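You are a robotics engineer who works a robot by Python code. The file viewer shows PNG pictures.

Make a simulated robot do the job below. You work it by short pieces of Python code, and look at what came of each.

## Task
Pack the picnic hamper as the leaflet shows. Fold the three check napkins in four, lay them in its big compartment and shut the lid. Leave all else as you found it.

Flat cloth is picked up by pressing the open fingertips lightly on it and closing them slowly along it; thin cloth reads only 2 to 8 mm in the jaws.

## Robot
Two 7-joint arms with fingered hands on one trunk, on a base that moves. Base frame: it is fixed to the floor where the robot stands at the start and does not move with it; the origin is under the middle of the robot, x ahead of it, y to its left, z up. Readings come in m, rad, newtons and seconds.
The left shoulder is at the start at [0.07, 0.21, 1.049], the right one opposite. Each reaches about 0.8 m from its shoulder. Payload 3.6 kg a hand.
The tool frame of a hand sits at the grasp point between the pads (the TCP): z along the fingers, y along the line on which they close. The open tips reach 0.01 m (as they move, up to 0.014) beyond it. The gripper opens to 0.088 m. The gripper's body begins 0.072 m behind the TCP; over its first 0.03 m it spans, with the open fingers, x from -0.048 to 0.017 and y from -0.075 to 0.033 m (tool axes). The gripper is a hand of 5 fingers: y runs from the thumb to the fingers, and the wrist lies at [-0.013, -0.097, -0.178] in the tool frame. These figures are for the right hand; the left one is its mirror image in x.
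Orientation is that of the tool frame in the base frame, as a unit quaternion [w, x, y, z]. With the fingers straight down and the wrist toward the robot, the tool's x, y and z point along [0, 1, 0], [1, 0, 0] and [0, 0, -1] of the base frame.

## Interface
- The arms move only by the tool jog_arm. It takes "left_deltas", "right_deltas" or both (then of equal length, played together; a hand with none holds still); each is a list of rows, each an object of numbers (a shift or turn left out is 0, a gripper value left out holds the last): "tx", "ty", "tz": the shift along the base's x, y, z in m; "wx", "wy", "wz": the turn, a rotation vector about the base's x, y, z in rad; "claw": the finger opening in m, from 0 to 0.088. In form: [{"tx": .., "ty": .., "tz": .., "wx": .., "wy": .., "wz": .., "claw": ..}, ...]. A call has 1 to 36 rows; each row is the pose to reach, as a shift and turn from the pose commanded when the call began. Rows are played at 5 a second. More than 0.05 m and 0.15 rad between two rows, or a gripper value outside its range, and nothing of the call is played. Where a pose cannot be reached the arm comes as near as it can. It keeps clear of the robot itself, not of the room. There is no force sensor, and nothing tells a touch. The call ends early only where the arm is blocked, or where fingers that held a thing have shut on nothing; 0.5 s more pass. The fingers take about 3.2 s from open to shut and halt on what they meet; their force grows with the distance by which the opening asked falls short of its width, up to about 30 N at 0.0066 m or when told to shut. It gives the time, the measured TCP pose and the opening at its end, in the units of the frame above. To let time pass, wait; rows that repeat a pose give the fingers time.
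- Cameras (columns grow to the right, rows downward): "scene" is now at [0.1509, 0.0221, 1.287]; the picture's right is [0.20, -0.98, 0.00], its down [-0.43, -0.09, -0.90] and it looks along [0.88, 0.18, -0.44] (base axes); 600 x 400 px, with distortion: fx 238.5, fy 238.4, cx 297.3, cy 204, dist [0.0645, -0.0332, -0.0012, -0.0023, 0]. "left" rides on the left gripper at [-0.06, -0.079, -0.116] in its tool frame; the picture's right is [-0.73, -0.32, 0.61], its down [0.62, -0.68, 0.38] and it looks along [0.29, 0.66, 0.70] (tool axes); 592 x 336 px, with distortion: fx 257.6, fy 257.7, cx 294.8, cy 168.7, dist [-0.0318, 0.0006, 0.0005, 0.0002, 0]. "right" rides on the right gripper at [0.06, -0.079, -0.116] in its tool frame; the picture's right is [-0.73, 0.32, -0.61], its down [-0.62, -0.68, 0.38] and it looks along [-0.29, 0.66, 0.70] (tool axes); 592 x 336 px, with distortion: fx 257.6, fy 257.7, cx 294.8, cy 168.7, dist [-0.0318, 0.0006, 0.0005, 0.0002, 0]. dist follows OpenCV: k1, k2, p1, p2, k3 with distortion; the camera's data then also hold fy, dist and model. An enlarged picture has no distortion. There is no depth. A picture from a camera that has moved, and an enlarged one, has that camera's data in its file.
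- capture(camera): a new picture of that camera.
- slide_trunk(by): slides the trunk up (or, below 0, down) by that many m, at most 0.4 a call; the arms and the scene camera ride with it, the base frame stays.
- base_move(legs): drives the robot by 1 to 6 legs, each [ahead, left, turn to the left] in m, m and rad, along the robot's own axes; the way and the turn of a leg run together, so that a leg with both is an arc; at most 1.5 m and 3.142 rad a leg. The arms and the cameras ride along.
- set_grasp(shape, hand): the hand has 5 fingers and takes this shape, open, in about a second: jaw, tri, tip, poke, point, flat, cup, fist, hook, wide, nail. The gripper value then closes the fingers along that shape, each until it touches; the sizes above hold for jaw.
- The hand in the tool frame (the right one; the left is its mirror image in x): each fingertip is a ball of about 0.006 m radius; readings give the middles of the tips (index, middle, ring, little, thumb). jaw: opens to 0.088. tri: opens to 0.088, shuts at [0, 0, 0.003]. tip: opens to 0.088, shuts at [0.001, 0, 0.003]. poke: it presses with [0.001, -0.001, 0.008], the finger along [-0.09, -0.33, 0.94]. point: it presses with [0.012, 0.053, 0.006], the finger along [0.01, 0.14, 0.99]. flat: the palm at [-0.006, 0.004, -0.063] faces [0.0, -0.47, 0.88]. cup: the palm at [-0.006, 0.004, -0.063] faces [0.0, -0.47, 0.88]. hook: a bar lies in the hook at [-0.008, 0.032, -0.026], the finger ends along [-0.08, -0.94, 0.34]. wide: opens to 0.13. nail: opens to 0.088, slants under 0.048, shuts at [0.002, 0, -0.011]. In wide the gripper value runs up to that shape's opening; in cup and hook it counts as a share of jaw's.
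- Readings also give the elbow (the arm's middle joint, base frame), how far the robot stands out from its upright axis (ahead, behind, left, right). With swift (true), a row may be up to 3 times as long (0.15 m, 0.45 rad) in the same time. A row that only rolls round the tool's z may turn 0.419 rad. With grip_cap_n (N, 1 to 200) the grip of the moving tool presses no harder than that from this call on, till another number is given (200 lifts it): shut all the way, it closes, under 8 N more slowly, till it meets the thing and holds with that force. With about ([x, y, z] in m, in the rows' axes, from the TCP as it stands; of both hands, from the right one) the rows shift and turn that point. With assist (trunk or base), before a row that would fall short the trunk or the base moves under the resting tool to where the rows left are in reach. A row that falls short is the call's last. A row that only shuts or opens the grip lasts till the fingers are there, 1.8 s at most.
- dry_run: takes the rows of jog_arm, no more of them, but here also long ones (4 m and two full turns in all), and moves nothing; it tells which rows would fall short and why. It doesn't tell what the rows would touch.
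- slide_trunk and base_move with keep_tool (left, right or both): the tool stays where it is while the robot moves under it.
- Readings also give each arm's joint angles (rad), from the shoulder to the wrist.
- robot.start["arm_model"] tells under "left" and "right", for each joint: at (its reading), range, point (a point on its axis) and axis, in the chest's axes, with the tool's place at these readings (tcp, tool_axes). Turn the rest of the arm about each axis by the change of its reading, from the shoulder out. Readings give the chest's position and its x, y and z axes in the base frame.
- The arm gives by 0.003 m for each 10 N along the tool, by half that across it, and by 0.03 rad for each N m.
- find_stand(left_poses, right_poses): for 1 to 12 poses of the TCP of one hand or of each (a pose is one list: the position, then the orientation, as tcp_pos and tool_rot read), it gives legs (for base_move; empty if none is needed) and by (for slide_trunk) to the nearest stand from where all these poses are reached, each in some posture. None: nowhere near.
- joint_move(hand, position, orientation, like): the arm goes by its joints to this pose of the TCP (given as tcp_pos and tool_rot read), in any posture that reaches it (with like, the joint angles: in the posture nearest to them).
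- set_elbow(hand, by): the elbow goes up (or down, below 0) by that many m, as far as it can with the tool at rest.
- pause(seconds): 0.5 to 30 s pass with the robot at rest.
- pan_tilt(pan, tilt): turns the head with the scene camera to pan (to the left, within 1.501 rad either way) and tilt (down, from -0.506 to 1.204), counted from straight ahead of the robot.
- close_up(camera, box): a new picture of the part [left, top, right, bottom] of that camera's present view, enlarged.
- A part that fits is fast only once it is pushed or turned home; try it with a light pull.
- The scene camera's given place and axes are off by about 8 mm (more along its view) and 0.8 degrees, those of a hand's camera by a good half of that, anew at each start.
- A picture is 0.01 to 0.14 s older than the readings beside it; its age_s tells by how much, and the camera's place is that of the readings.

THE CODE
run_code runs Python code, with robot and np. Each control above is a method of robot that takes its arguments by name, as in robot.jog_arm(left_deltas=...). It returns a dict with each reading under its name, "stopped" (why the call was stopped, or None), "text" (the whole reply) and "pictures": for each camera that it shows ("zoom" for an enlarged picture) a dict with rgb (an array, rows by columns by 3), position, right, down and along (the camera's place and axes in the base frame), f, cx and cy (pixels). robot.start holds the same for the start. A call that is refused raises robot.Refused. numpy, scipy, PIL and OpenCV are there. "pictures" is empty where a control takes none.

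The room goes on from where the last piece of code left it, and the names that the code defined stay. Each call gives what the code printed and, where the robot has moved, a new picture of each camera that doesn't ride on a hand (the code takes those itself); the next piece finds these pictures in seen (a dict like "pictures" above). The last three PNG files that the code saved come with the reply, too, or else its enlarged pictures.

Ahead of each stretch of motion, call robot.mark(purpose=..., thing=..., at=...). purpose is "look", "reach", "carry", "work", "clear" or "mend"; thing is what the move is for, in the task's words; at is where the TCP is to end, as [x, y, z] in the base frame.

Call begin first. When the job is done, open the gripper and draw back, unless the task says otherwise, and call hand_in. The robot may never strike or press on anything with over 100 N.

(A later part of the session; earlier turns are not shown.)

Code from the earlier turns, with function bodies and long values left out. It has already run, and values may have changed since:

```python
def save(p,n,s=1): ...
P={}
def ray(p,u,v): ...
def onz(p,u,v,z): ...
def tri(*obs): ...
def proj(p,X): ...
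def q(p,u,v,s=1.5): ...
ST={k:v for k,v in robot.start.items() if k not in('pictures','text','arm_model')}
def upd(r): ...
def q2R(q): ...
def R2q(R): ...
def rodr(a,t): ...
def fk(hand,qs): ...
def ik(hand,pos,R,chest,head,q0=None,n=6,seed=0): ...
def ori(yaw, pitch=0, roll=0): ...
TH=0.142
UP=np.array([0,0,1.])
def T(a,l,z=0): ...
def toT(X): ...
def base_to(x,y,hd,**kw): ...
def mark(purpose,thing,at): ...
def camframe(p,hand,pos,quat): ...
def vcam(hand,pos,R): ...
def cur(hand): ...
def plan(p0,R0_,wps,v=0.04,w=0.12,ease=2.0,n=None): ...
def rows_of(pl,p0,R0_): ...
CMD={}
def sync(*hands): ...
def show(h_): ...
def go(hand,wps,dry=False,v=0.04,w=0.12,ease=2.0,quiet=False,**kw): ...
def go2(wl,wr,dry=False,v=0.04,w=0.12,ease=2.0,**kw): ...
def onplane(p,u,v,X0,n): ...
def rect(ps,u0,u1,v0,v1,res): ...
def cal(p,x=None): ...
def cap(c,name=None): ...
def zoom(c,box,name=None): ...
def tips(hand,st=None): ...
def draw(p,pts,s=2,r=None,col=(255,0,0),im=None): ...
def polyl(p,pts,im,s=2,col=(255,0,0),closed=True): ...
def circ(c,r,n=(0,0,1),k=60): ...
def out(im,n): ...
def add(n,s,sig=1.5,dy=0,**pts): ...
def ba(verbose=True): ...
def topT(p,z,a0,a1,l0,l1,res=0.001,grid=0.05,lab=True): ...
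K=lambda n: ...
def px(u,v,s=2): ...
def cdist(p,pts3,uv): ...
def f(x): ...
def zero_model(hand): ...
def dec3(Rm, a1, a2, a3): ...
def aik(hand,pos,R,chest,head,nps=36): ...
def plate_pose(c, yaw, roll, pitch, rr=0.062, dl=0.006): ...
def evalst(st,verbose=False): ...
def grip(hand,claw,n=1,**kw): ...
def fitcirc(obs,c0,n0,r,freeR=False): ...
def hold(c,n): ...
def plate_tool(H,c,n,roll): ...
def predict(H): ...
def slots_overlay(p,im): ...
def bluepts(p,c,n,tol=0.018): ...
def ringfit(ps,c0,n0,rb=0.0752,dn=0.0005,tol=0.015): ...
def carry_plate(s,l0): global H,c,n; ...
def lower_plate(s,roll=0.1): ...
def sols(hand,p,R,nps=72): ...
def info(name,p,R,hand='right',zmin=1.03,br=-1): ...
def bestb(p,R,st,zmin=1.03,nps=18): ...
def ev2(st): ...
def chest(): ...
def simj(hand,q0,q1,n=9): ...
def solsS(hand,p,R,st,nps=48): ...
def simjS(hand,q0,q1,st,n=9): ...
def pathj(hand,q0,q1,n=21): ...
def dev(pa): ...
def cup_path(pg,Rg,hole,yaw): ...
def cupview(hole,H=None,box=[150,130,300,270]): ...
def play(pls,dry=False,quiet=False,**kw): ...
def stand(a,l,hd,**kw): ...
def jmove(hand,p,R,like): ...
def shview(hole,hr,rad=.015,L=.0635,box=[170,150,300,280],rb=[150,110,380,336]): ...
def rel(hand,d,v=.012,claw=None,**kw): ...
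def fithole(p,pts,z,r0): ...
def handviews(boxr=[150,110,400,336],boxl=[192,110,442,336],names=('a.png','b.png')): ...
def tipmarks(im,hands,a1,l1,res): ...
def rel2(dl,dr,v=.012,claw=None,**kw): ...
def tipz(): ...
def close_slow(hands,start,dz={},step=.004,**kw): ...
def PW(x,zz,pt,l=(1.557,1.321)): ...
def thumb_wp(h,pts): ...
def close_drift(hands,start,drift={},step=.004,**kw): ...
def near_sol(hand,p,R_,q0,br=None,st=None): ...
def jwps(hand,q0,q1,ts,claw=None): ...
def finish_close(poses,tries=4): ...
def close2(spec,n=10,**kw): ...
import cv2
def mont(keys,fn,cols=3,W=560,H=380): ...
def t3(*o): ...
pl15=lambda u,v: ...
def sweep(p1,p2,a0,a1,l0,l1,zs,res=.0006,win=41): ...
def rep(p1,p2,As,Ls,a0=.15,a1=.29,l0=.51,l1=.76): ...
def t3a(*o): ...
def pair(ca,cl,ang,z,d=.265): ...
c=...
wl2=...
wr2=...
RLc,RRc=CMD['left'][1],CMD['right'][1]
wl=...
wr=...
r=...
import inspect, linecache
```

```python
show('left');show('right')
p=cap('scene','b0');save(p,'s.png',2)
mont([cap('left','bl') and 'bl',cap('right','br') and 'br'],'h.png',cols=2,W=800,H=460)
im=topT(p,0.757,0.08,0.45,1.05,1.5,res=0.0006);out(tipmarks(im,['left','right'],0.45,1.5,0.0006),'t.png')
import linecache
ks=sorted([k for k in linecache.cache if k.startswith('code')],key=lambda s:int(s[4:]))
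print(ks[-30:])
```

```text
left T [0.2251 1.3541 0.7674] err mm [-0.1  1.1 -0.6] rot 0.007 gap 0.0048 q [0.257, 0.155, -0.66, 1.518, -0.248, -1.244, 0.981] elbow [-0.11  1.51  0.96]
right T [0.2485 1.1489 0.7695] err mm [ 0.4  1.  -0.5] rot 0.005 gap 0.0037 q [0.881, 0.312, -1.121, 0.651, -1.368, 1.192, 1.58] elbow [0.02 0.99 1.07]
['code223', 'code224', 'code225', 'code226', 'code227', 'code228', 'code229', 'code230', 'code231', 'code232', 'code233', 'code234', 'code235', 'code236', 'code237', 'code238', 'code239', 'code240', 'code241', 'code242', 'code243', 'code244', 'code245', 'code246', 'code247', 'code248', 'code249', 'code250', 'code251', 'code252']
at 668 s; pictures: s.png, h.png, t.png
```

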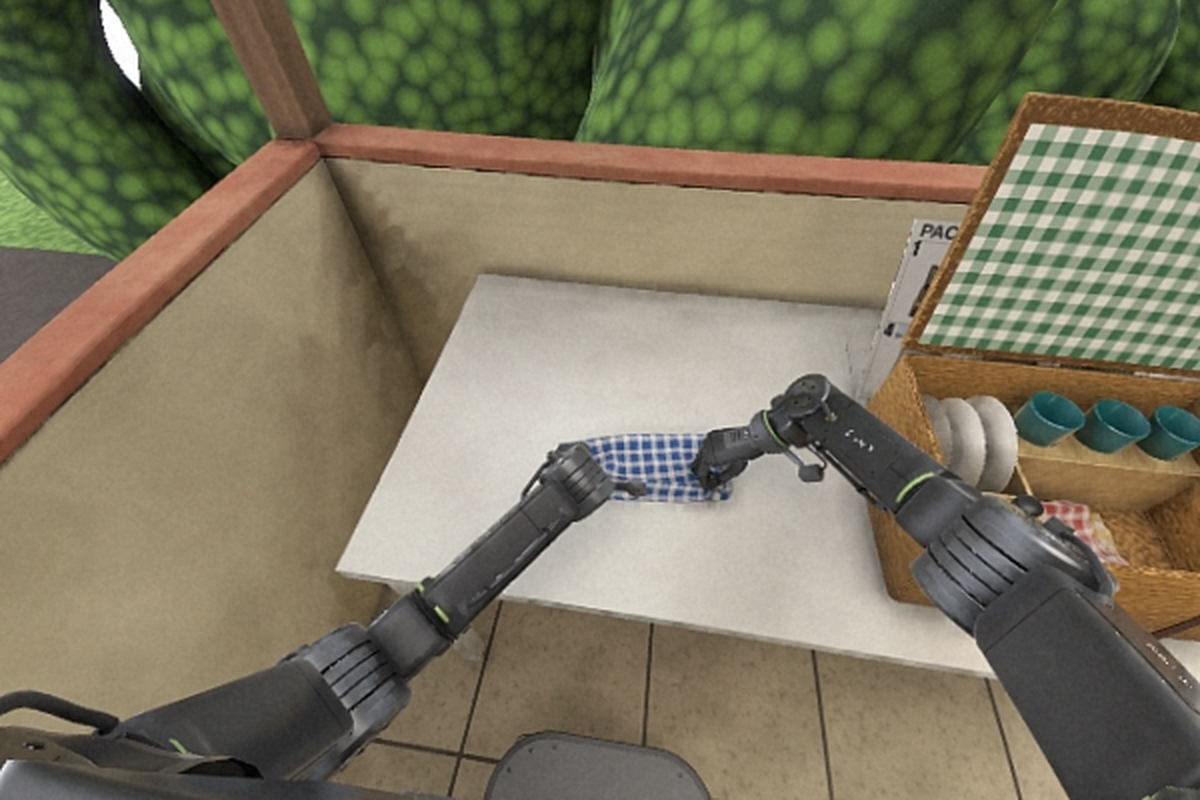

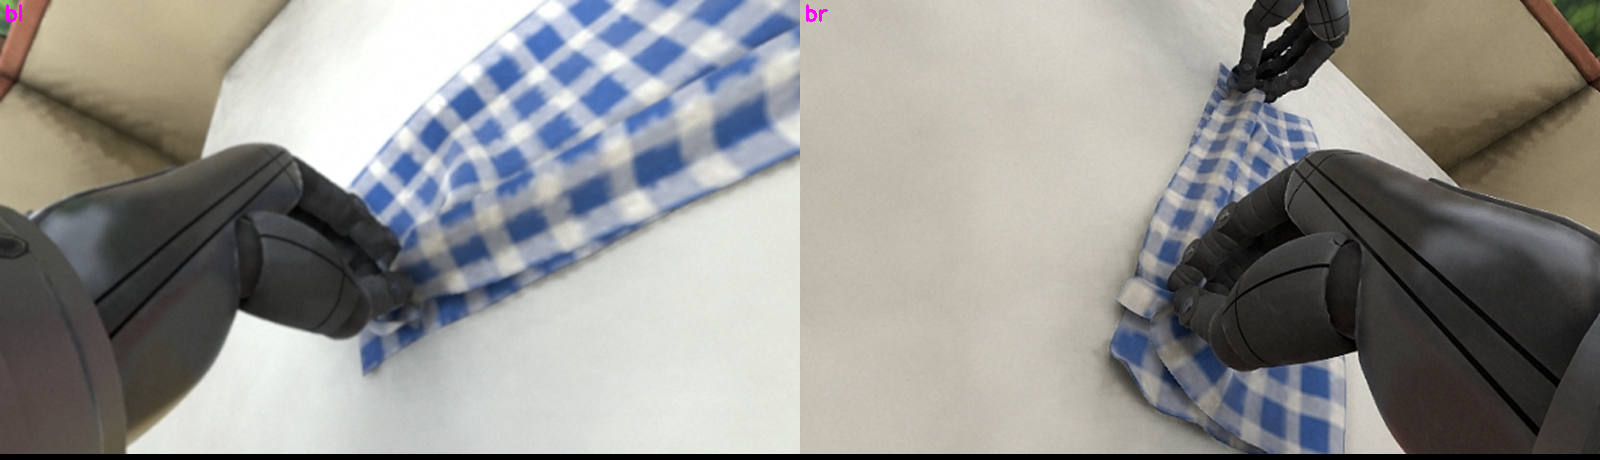

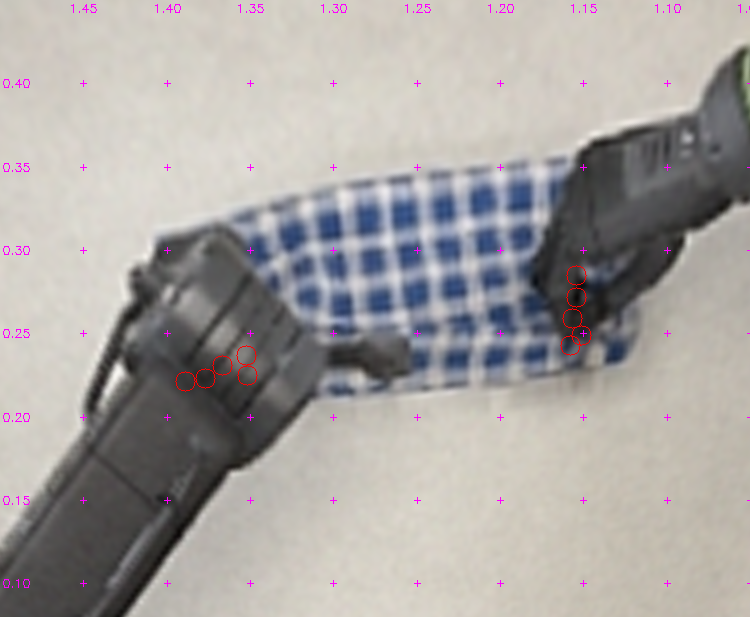

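```python
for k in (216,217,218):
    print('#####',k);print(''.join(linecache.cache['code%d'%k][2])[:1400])
RC=ori(TH+np.pi/2+.12,.025)
tc=T(.29,1.257,.7575)
r=go('right',[(T(.25,1.149,.806),CMD['right'][1],.036),(T(.27,1.2,.82),ori(TH+1.65,.04,.05),.07),(tc+.04*UP,RC,.07),(tc,RC,.07)],dry=True,quiet=True); print(r['text'][:400])
print(toT(np.array(ST['chest_pos'])) if 'chest_pos' in ST else [k for k in ST])
```

```text
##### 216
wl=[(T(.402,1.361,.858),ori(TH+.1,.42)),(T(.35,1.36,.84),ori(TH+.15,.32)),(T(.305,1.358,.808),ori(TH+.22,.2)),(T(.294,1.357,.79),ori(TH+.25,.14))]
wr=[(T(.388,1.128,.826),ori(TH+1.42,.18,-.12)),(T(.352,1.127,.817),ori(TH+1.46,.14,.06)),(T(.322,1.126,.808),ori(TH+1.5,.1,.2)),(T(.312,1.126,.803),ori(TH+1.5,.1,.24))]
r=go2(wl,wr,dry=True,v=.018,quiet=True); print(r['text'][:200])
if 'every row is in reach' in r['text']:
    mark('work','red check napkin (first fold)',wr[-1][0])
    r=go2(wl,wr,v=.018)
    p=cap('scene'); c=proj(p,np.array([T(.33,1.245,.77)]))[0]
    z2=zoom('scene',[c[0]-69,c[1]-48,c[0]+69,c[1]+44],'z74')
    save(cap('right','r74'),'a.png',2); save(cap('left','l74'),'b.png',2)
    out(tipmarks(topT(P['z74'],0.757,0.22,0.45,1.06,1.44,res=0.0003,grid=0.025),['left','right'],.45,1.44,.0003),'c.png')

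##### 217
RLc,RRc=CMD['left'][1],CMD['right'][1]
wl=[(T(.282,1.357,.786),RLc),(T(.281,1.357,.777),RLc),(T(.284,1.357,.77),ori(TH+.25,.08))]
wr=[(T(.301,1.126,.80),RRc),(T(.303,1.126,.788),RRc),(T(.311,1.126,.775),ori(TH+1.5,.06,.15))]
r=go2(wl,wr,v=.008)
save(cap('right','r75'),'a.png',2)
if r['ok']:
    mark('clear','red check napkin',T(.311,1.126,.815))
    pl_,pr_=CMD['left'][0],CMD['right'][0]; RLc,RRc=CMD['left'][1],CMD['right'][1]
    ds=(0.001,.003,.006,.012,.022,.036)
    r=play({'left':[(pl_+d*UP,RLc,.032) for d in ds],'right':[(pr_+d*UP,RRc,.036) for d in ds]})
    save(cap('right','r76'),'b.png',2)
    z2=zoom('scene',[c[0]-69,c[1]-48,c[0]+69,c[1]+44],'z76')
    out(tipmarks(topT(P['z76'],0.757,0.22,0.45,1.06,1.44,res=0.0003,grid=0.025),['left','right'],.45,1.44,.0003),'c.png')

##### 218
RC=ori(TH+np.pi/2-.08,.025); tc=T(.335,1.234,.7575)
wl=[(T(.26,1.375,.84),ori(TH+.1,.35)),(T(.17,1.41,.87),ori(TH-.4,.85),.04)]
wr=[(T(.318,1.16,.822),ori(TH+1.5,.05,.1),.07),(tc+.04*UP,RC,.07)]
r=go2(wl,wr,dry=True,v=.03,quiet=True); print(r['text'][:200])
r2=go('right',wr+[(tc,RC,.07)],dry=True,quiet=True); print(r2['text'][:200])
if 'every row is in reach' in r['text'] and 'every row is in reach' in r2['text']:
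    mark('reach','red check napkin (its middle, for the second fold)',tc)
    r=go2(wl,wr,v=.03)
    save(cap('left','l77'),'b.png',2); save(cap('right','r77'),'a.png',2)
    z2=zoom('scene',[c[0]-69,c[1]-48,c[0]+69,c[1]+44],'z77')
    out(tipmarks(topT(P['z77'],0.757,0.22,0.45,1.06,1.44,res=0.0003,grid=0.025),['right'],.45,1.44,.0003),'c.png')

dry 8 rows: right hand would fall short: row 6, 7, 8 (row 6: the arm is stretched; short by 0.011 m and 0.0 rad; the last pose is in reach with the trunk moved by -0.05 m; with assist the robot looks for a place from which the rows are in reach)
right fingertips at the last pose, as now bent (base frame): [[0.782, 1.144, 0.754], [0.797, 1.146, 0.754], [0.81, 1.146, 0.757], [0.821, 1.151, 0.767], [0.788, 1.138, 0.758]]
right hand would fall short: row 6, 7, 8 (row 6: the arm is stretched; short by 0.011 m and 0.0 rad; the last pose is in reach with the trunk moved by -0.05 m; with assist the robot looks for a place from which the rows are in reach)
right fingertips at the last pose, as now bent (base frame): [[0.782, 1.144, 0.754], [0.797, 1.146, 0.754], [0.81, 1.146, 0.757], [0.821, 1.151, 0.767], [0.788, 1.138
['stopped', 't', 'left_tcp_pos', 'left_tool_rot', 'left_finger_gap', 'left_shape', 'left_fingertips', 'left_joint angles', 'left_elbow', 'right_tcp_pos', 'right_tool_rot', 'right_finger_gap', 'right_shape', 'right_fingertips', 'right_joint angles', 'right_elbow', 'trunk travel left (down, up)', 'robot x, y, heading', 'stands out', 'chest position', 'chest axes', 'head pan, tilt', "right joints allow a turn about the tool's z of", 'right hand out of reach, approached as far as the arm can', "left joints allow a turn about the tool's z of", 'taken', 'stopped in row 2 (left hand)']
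at 668 s; pictures: scene
```

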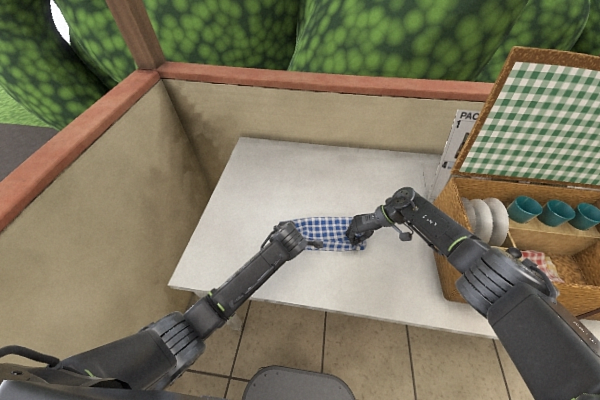

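```python
mark('clear','blue check napkin',T(.248,1.149,.806))
pl_,pr_=CMD['left'][0],CMD['right'][0]; RLc,RRc=CMD['left'][1],CMD['right'][1]
ds=(0.001,.003,.006,.012,.022,.036)
r=play({'left':[(pl_+d*UP,RLc,.032) for d in ds],'right':[(pr_+d*UP,RRc,.036) for d in ds]})
save(cap('right','r110'),'a.png',2); save(cap('left','l110'),'b.png',2)
p=cap('scene'); c=proj(p,np.array([T(.28,1.26,.76)]))[0]
z2=zoom('scene',[c[0]-69,c[1]-46,c[0]+69,c[1]+46],'z110')
out(tipmarks(topT(P['z110'],0.757,0.16,0.40,1.07,1.45,res=0.0003,grid=0.025),['left','right'],.40,1.45,.0003),'c.png')
```

```text
left T [0.2255 1.3537 0.8039] err mm [ 0.3  0.8 -0.1] rot 0.005 gap 0.0326 q [0.278, 0.175, -0.661, 1.635, -0.209, -1.361, 0.949] elbow [-0.1   1.52  0.96]
right T [0.2491 1.1486 0.8055] err mm [ 1.   0.8 -0.5] rot 0.005 gap 0.036 q [0.897, 0.412, -1.129, 0.867, -1.381, 1.204, 1.728] elbow [0.02 0.96 1.08]
at 671 s; pictures: scene, a.png, b.png, c.png
```

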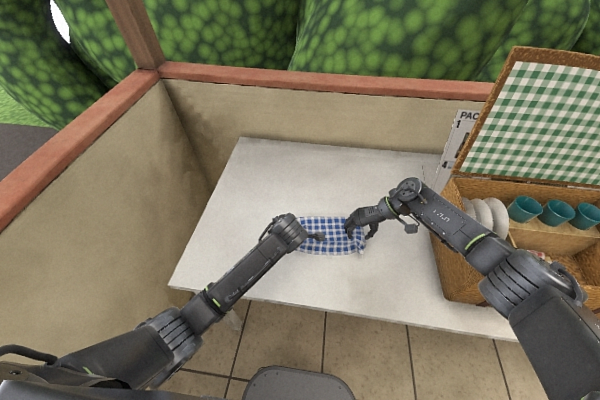

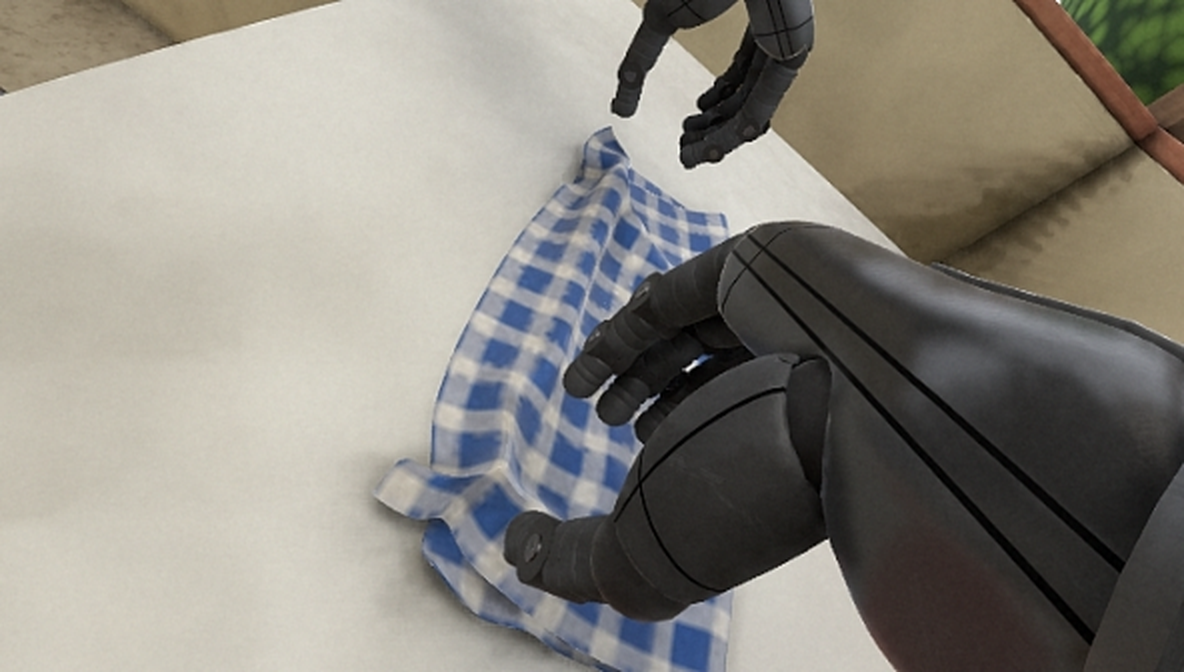

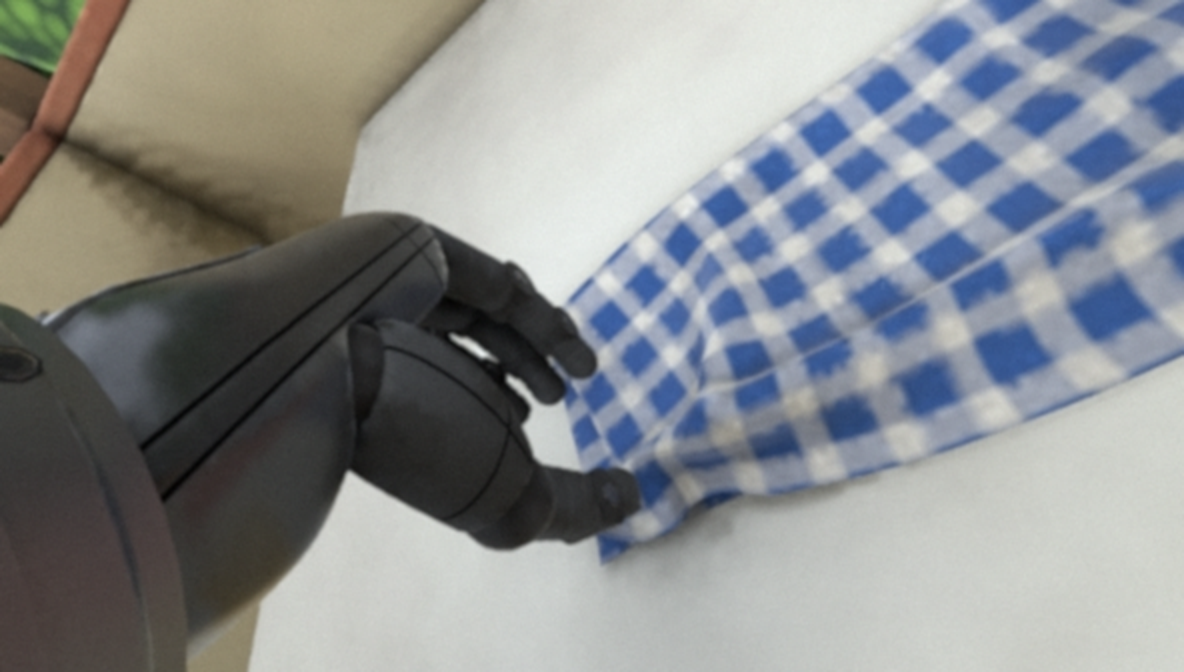

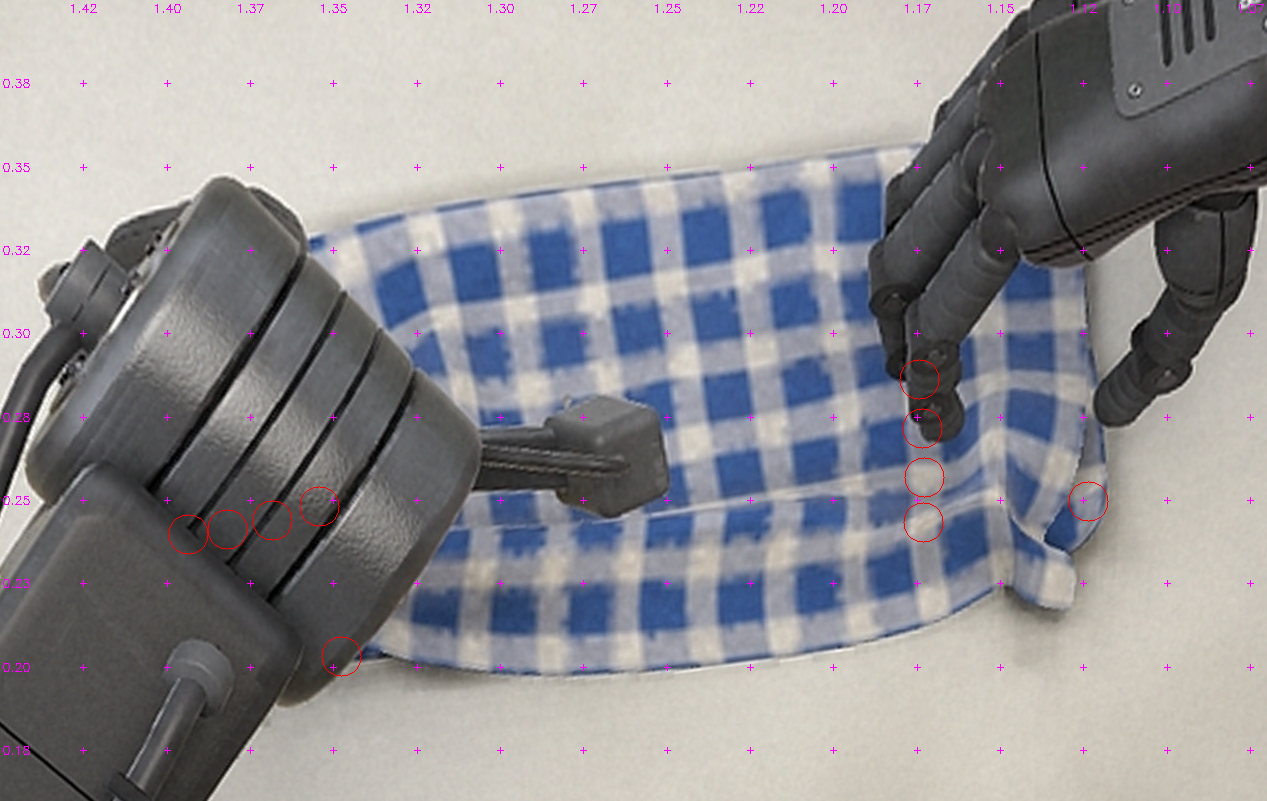

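```python
RC=ori(TH+np.pi/2+.11,.025); tc=T(.29,1.257,.7575)
mark('reach','blue check napkin (its middle, for the second fold)',tc)
r=stand(-0.222,1.276,-0.02); show('right'); show('left')
wl=[(T(.24,1.385,.845),ori(TH+.1,.3)),(T(.135,1.435,.87),ori(TH-.35,.85),.04)]
wr=[(T(.298,1.19,.818),ori(TH+1.63,.04,.06),.07),(tc+.045*UP,RC,.07)]
r=go2(wl,wr,dry=True,v=.03,quiet=True); print(r['text'][:200])
r2=go('right',wr+[(tc,RC,.07)],dry=True,quiet=True); print(r2['text'][:200])
if 'every row is in reach' in r['text'] and 'every row is in reach' in r2['text']:
    r=go2(wl,wr,v=.03)
    save(cap('left','l111'),'b.png',2); save(cap('right','r111'),'a.png',2)
    p=cap('scene'); c=proj(p,np.array([T(.28,1.26,.76)]))[0]
    z2=zoom('scene',[c[0]-75,c[1]-50,c[0]+75,c[1]+50],'z111')
    out(tipmarks(topT(P['z111'],0.757,0.16,0.40,1.07,1.45,res=0.0003,grid=0.025),['right'],.40,1.45,.0003),'c.png')
```

```text
base None [0.2785, 1.0838, 0.127] [-0.2219  1.2781]
right T [0.3099 1.1478 0.8053] err mm [0. 0. 0.] rot 0.0 gap 0.036 q [0.897, 0.412, -1.131, 0.867, -1.381, 1.203, 1.728] elbow [0.08 0.96 1.08]
left T [0.2872 1.3524 0.8036] err mm [0. 0. 0.] rot 0.0 gap 0.0326 q [0.278, 0.175, -0.663, 1.634, -0.213, -1.358, 0.953] elbow [-0.04  1.52  0.96]
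dry 11 rows: every row is in reach
left fingertips at the last pose, as now bent (base frame): [[0.624, 1.282, 0.885], [0.627, 1.295, 0.885], [0.628, 1.309, 0.887], [0.625, 1.323, 0.895], [0.596, 1.293, 0.851]]
right fingertips at the last pose, as now bent (base frame): [[0.777, 1.157, 0.8], [0.79, 1.161, 0.8], [0.804, 1.164, 0.803], [0.816, 1.169, 0.813], [0.794, 1.111, 0.8]]
every row is in reach
left fingertips at the last pose, as now bent (base frame): [[0.624, 1.282, 0.885], [0.627, 1.295, 0.885], [0.628, 1.309, 0.887], [0.625, 1.323, 0.895], [0.596, 1.293, 0.851]]
ri
dry 7 rows: every row is in reach
right fingertips at the last pose, as now bent (base frame): [[0.777, 1.157, 0.755], [0.79, 1.161, 0.755], [0.804, 1.164, 0.758], [0.816, 1.169, 0.768], [0.794, 1.111, 0.755]]
every row is in reach
right fingertips at the last pose, as now bent (base frame): [[0.777, 1.157, 0.755], [0.79, 1.161, 0.755], [0.804, 1.164, 0.758], [0.816, 1.169, 0.768], [0.794, 1.111, 0.755]]
left T [0.135  1.4356 0.8703] err mm [-0.1  0.6  0.3] rot 0.005 gap 0.0394 q [-0.524, 0.815, -0.541, 2.1, -1.765, -0.538, 2.169] elbow [-0.23  1.7   1.04]
right T [0.2894 1.2567 0.803 ] err mm [-0.6 -0.4  0.5] rot 0.004 gap 0.0697 q [0.881, 0.3, -1.23, 1.049, -1.543, 1.033, 1.895] elbow [0.08 1.   1.06]
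at 676 s; pictures: scene, b.png, a.png, c.png
```

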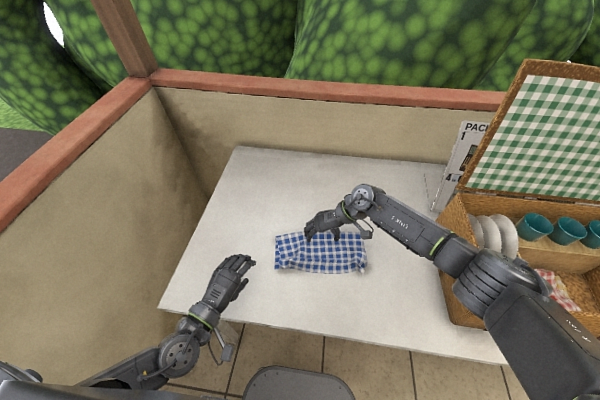

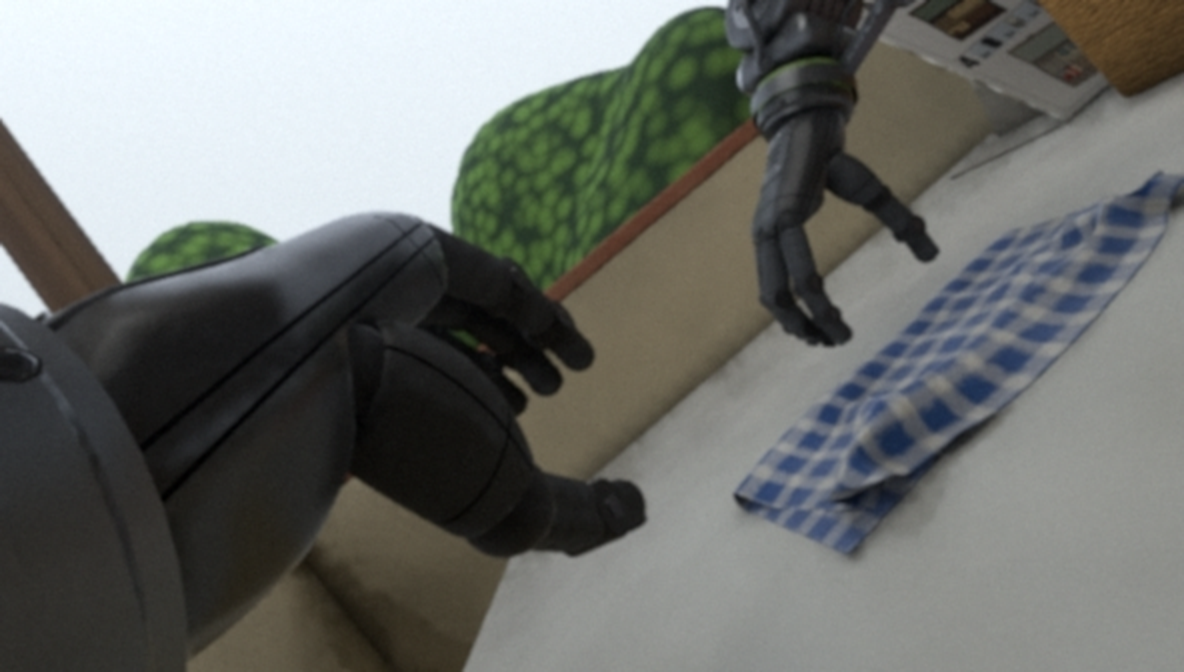

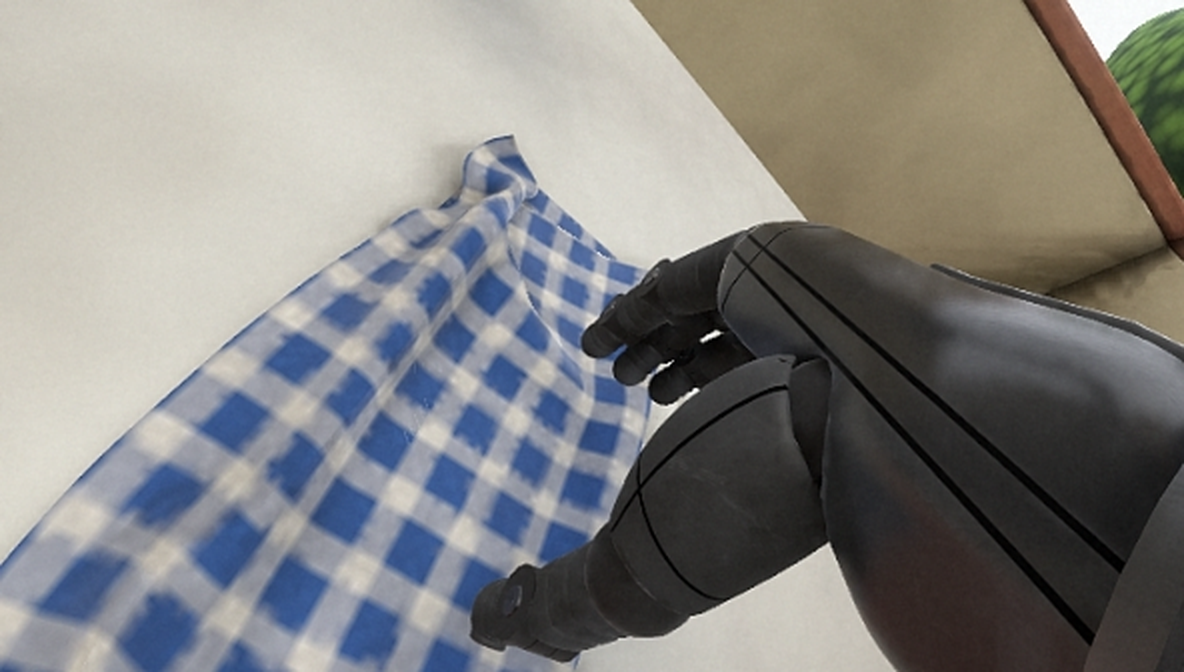

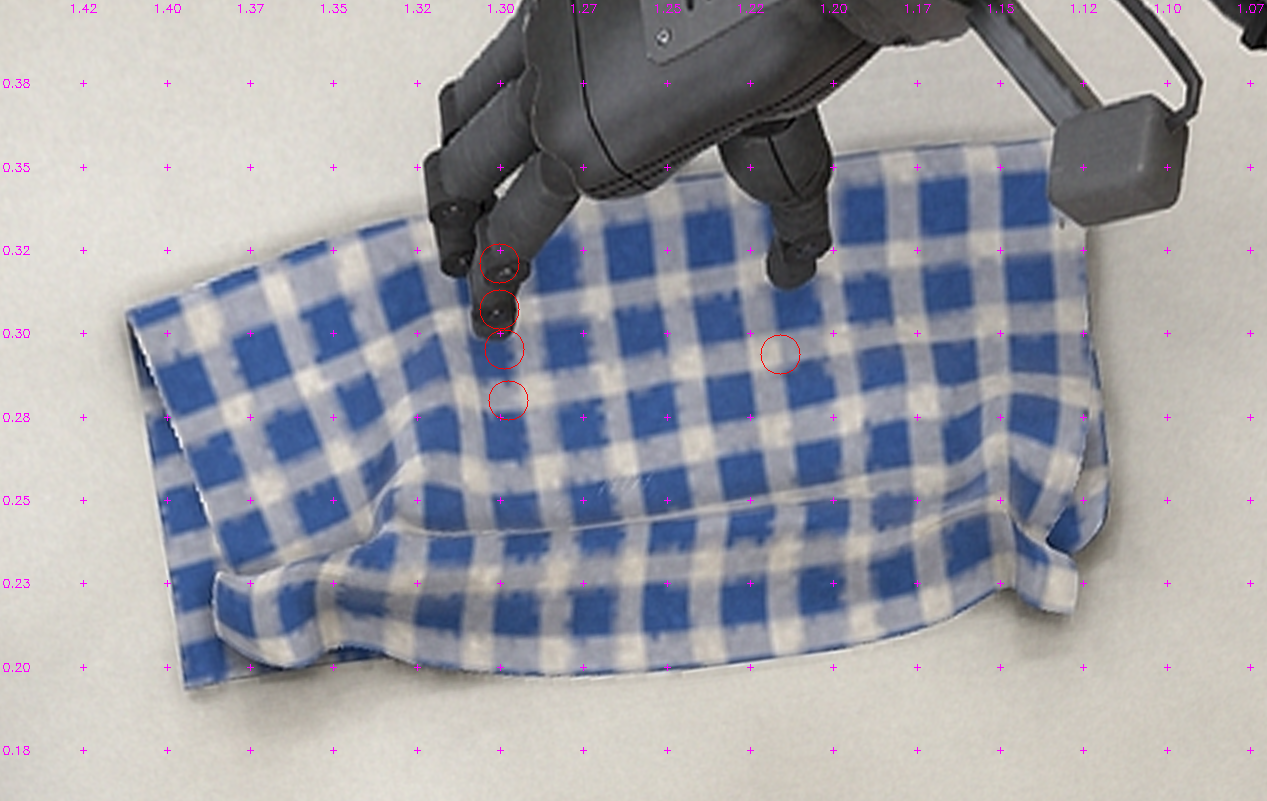

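```python
tc=T(.2895,1.263,.7575)
r=go('right',[(tc+.016*UP,RC,.07),(tc,RC,.07,.008)],v=.018)
tz=[toT(t)[2] for t in tips('right')]; print(np.round(tz,4))
if not r['stopped'] and abs(min(tz[:2])-tz[4])<0.0018:
    mark('work','blue check napkin (second fold)',tc+.17*UP)
    r=close2({'right':(.07,0)},n=16,grip_cap_n=14)
zr=zoom('right',[130,110,420,336],'zr112'); out(draw(zr,tips('right'),r=.006),'a.png')
pl=cap('left'); cl=proj(pl,np.array([T(.25,1.262,.765)]))[0]
zl=zoom('left',[cl[0]-75,cl[1]-55,min(592,cl[0]+75),cl[1]+55],'zl112'); out(cv2.resize(zl['rgb'],None,fx=1.5,fy=1.5),'b.png')
z2=zoom('scene',[c[0]-75,c[1]-50,c[0]+75,c[1]+50],'z112')
out(tipmarks(topT(P['z112'],0.757,0.16,0.40,1.07,1.45,res=0.0003,grid=0.025),['right'],.40,1.45,.0003),'c.png')
```

```text
right T [0.2888 1.2636 0.7609] err mm [-0.7  0.5  3.4] rot 0.007 gap 0.0694 q [0.846, 0.194, -1.225, 0.834, -1.52, 0.995, 1.745] elbow [0.08 1.03 1.05]
[0.7581 0.7581 0.761  0.7731 0.7582]
right T [0.2885 1.2634 0.7608] err mm [-1.   0.2  3.3] rot 0.004 gap 0.0082 q [0.845, 0.192, -1.22, 0.827, -1.513, 0.998, 1.737] elbow [0.08 1.03 1.05]
right 0.0082 [[0.2837, 1.2733, 0.7582], [0.2971, 1.2731, 0.7585], [0.3108, 1.2721, 0.7591], [0.3232, 1.2742, 0.7712], [0.2875, 1.2604, 0.7611]]
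at 685 s; pictures: scene, a.png, b.png, c.png
```

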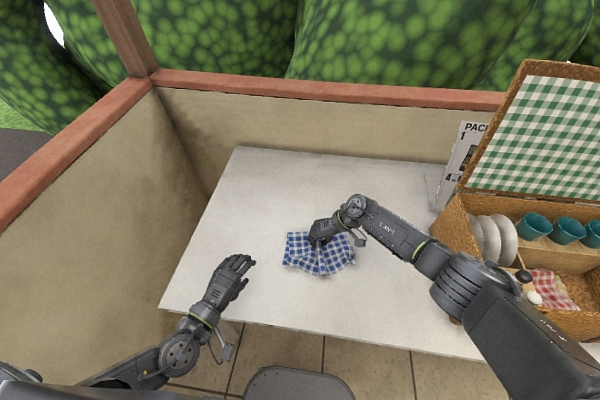

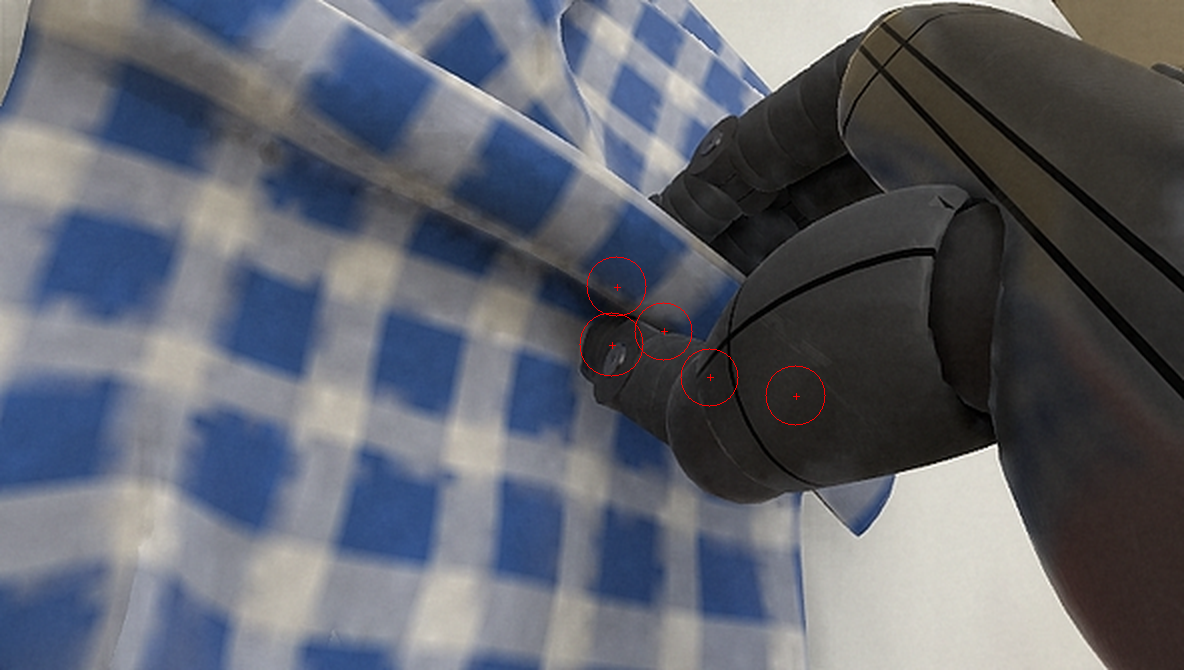

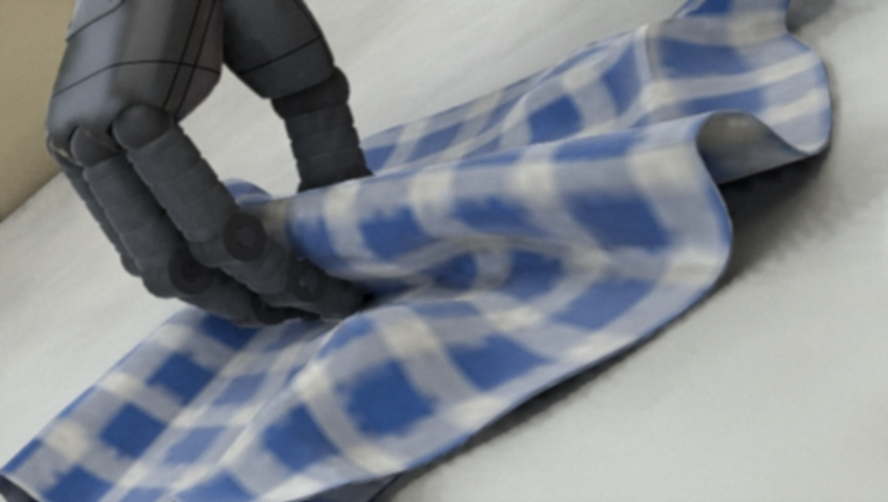

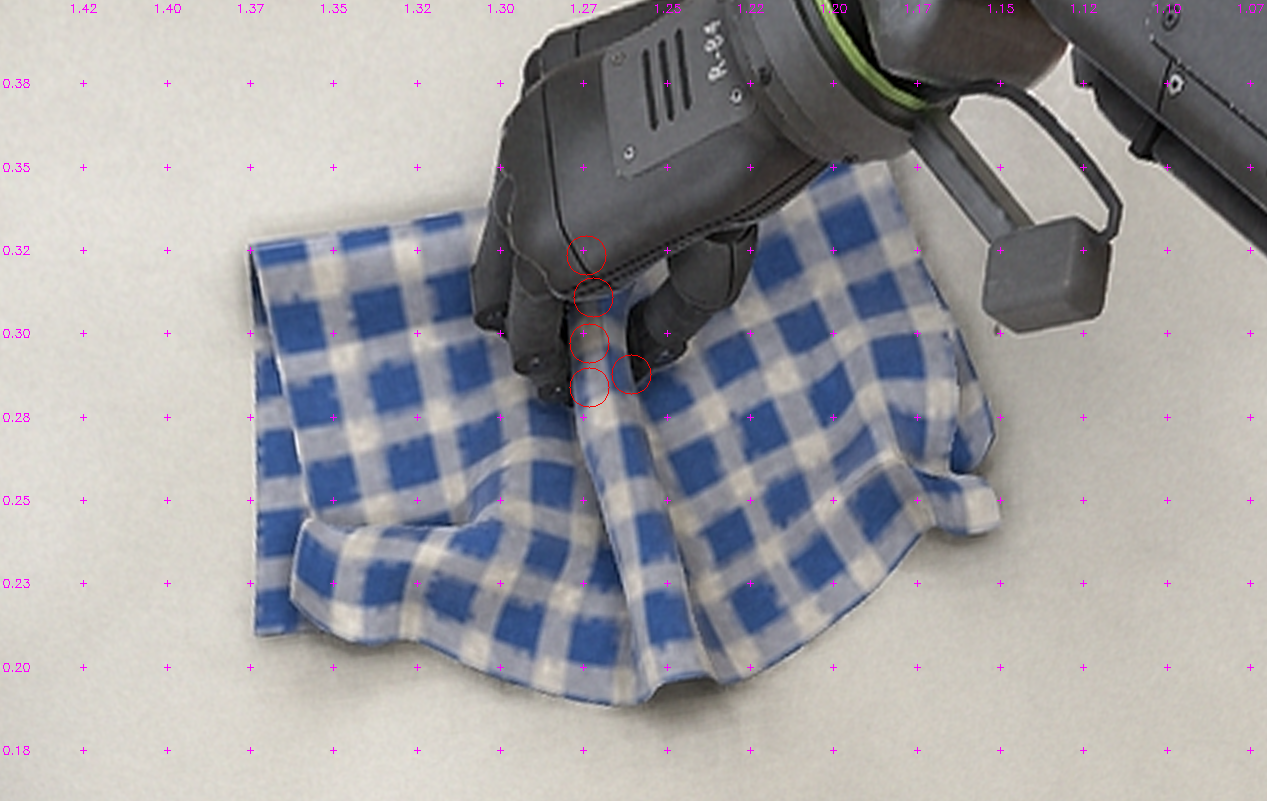

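```python
pl=cap('left'); cl=proj(pl,np.array([T(.2,1.245,.765)]))[0]; print(cl)
zl=zoom('left',[cl[0]-30,cl[1]-25,min(592,cl[0]+30),cl[1]+25],'zl113'); im=zl['rgb'].astype(float)/255; out(cv2.resize((im**0.55*255).astype(np.uint8),None,fx=2,fy=2),'b.png')
p=cap('scene'); cc=proj(p,np.array([T(.22,1.25,.765)]))[0]
z2=zoom('scene',[cc[0]-22,cc[1]-18,cc[0]+22,cc[1]+14],'z113'); out(cv2.resize(z2['rgb'],None,fx=1.6,fy=1.6),'c.png')
save(cap('right','r113'),'a.png',2)
```

```text
[532.8305 156.1829]
at 685 s; pictures: b.png, c.png, a.png
```

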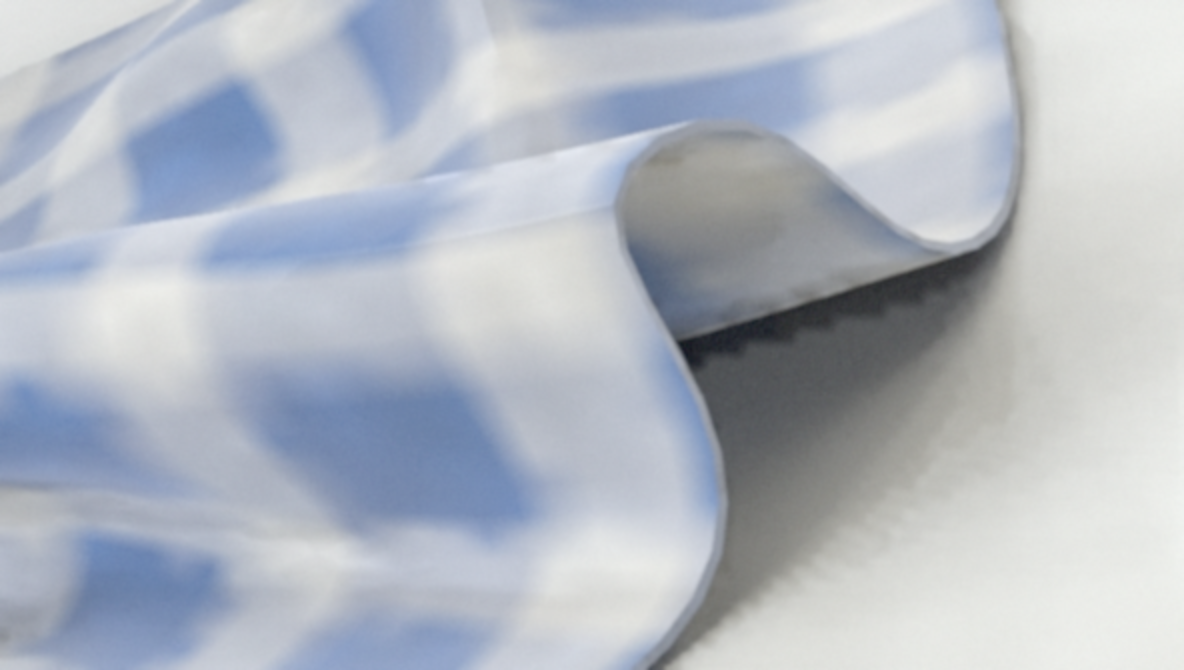

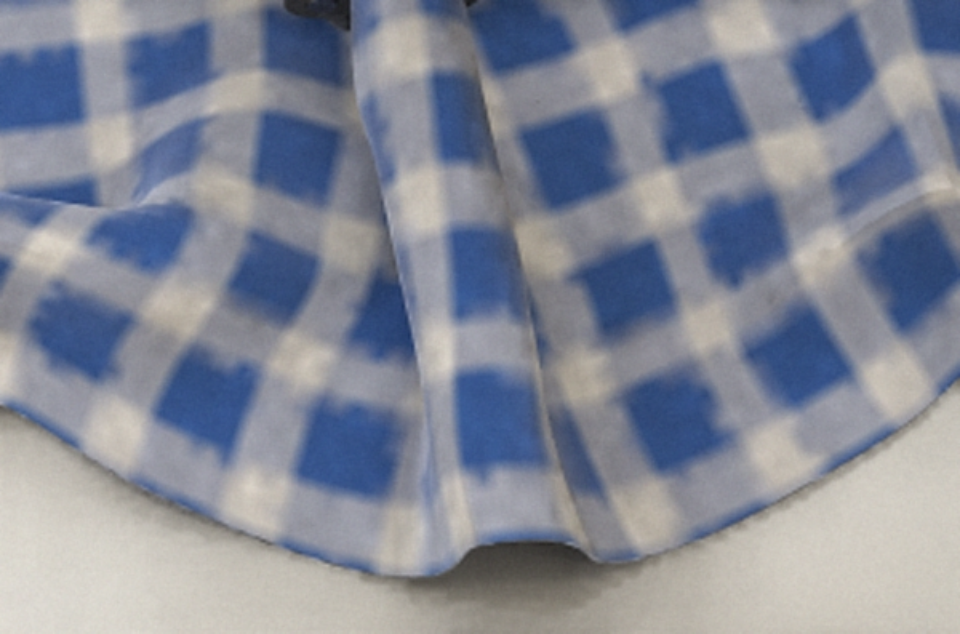

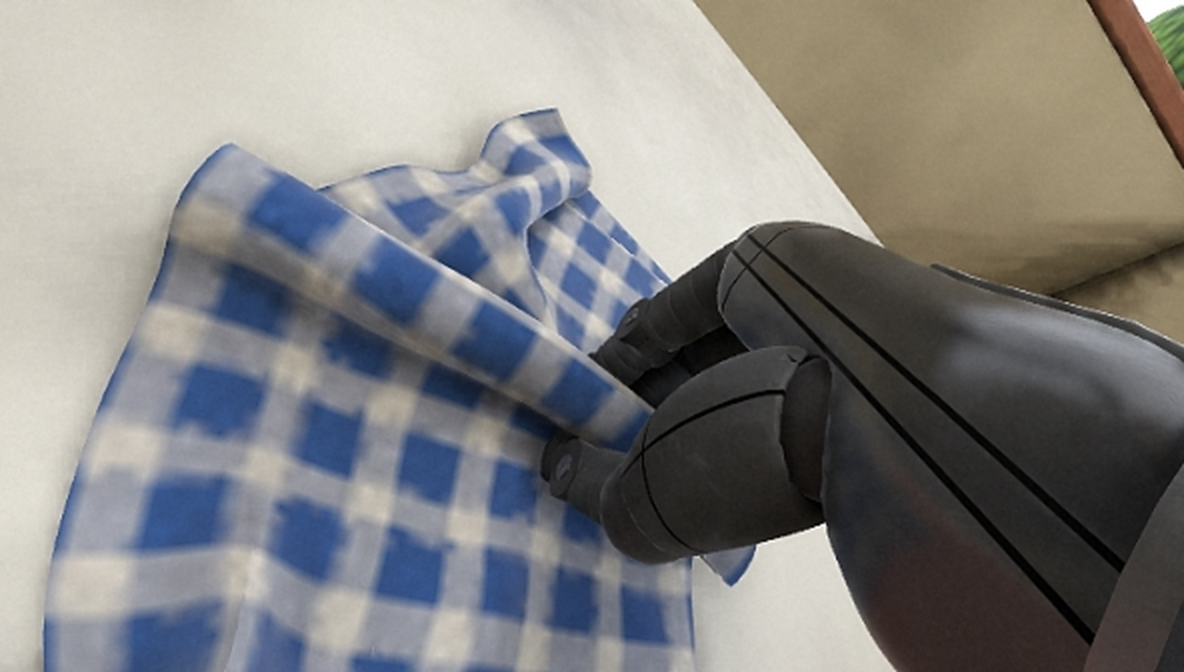

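```python
p_,R_=CMD['right'][:2]
r=play({'right':[(p_+d*UP,R_,0.0) for d in (.001,.002,.003,.004,.005,.006)]},grip_cap_n=16); print(r['stopped'],ST['right_finger_gap'],[np.round(toT(t),4).tolist() for t in tips('right')])
if r['stopped']: sync('right')
RC0=ori(TH+np.pi/2+.11,.0,.02)
r=go('right',[(T(.289,1.263,.795),RC0)],v=.01); print(r['stopped'],ST['right_finger_gap'],[np.round(toT(t),4).tolist() for t in tips('right')])
save(cap('right','r114'),'a.png',2)
pl=cap('left'); cl=proj(pl,np.array([T(.25,1.262,.775)]))[0]
zl=zoom('left',[cl[0]-85,cl[1]-65,min(592,cl[0]+85),cl[1]+65],'zl114'); im=zl['rgb'].astype(float)/255; out(cv2.resize((im**0.7*255).astype(np.uint8),None,fx=1.5,fy=1.5),'b.png')
z2=zoom('scene',[c[0]-60,c[1]-42,c[0]+60,c[1]+38],'z114'); save(z2,'c.png',2)
```

```text
right T [0.2893 1.2632 0.7637] err mm [-0.2  0.1  0.2] rot 0.004 gap 0.0054 q [0.848, 0.206, -1.225, 0.855, -1.52, 0.998, 1.758] elbow [0.08 1.03 1.05]
None 0.0054 [[0.2831, 1.2723, 0.7601], [0.2972, 1.2729, 0.7613], [0.3123, 1.2701, 0.7645], [0.3239, 1.2731, 0.7731], [0.2883, 1.2602, 0.764]]
right T [0.2889 1.2629 0.7951] err mm [-0.  -0.1  0.1] rot 0.004 gap 0.0054 q [0.89, 0.258, -1.248, 0.991, -1.546, 1.038, 1.895] elbow [0.08 1.01 1.06]
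None 0.0054 [[0.2827, 1.272, 0.7913], [0.2968, 1.2726, 0.7923], [0.3119, 1.2698, 0.7954], [0.3237, 1.2731, 0.8037], [0.288, 1.26, 0.7955]]
at 688 s; pictures: scene, a.png, b.png, c.png
```

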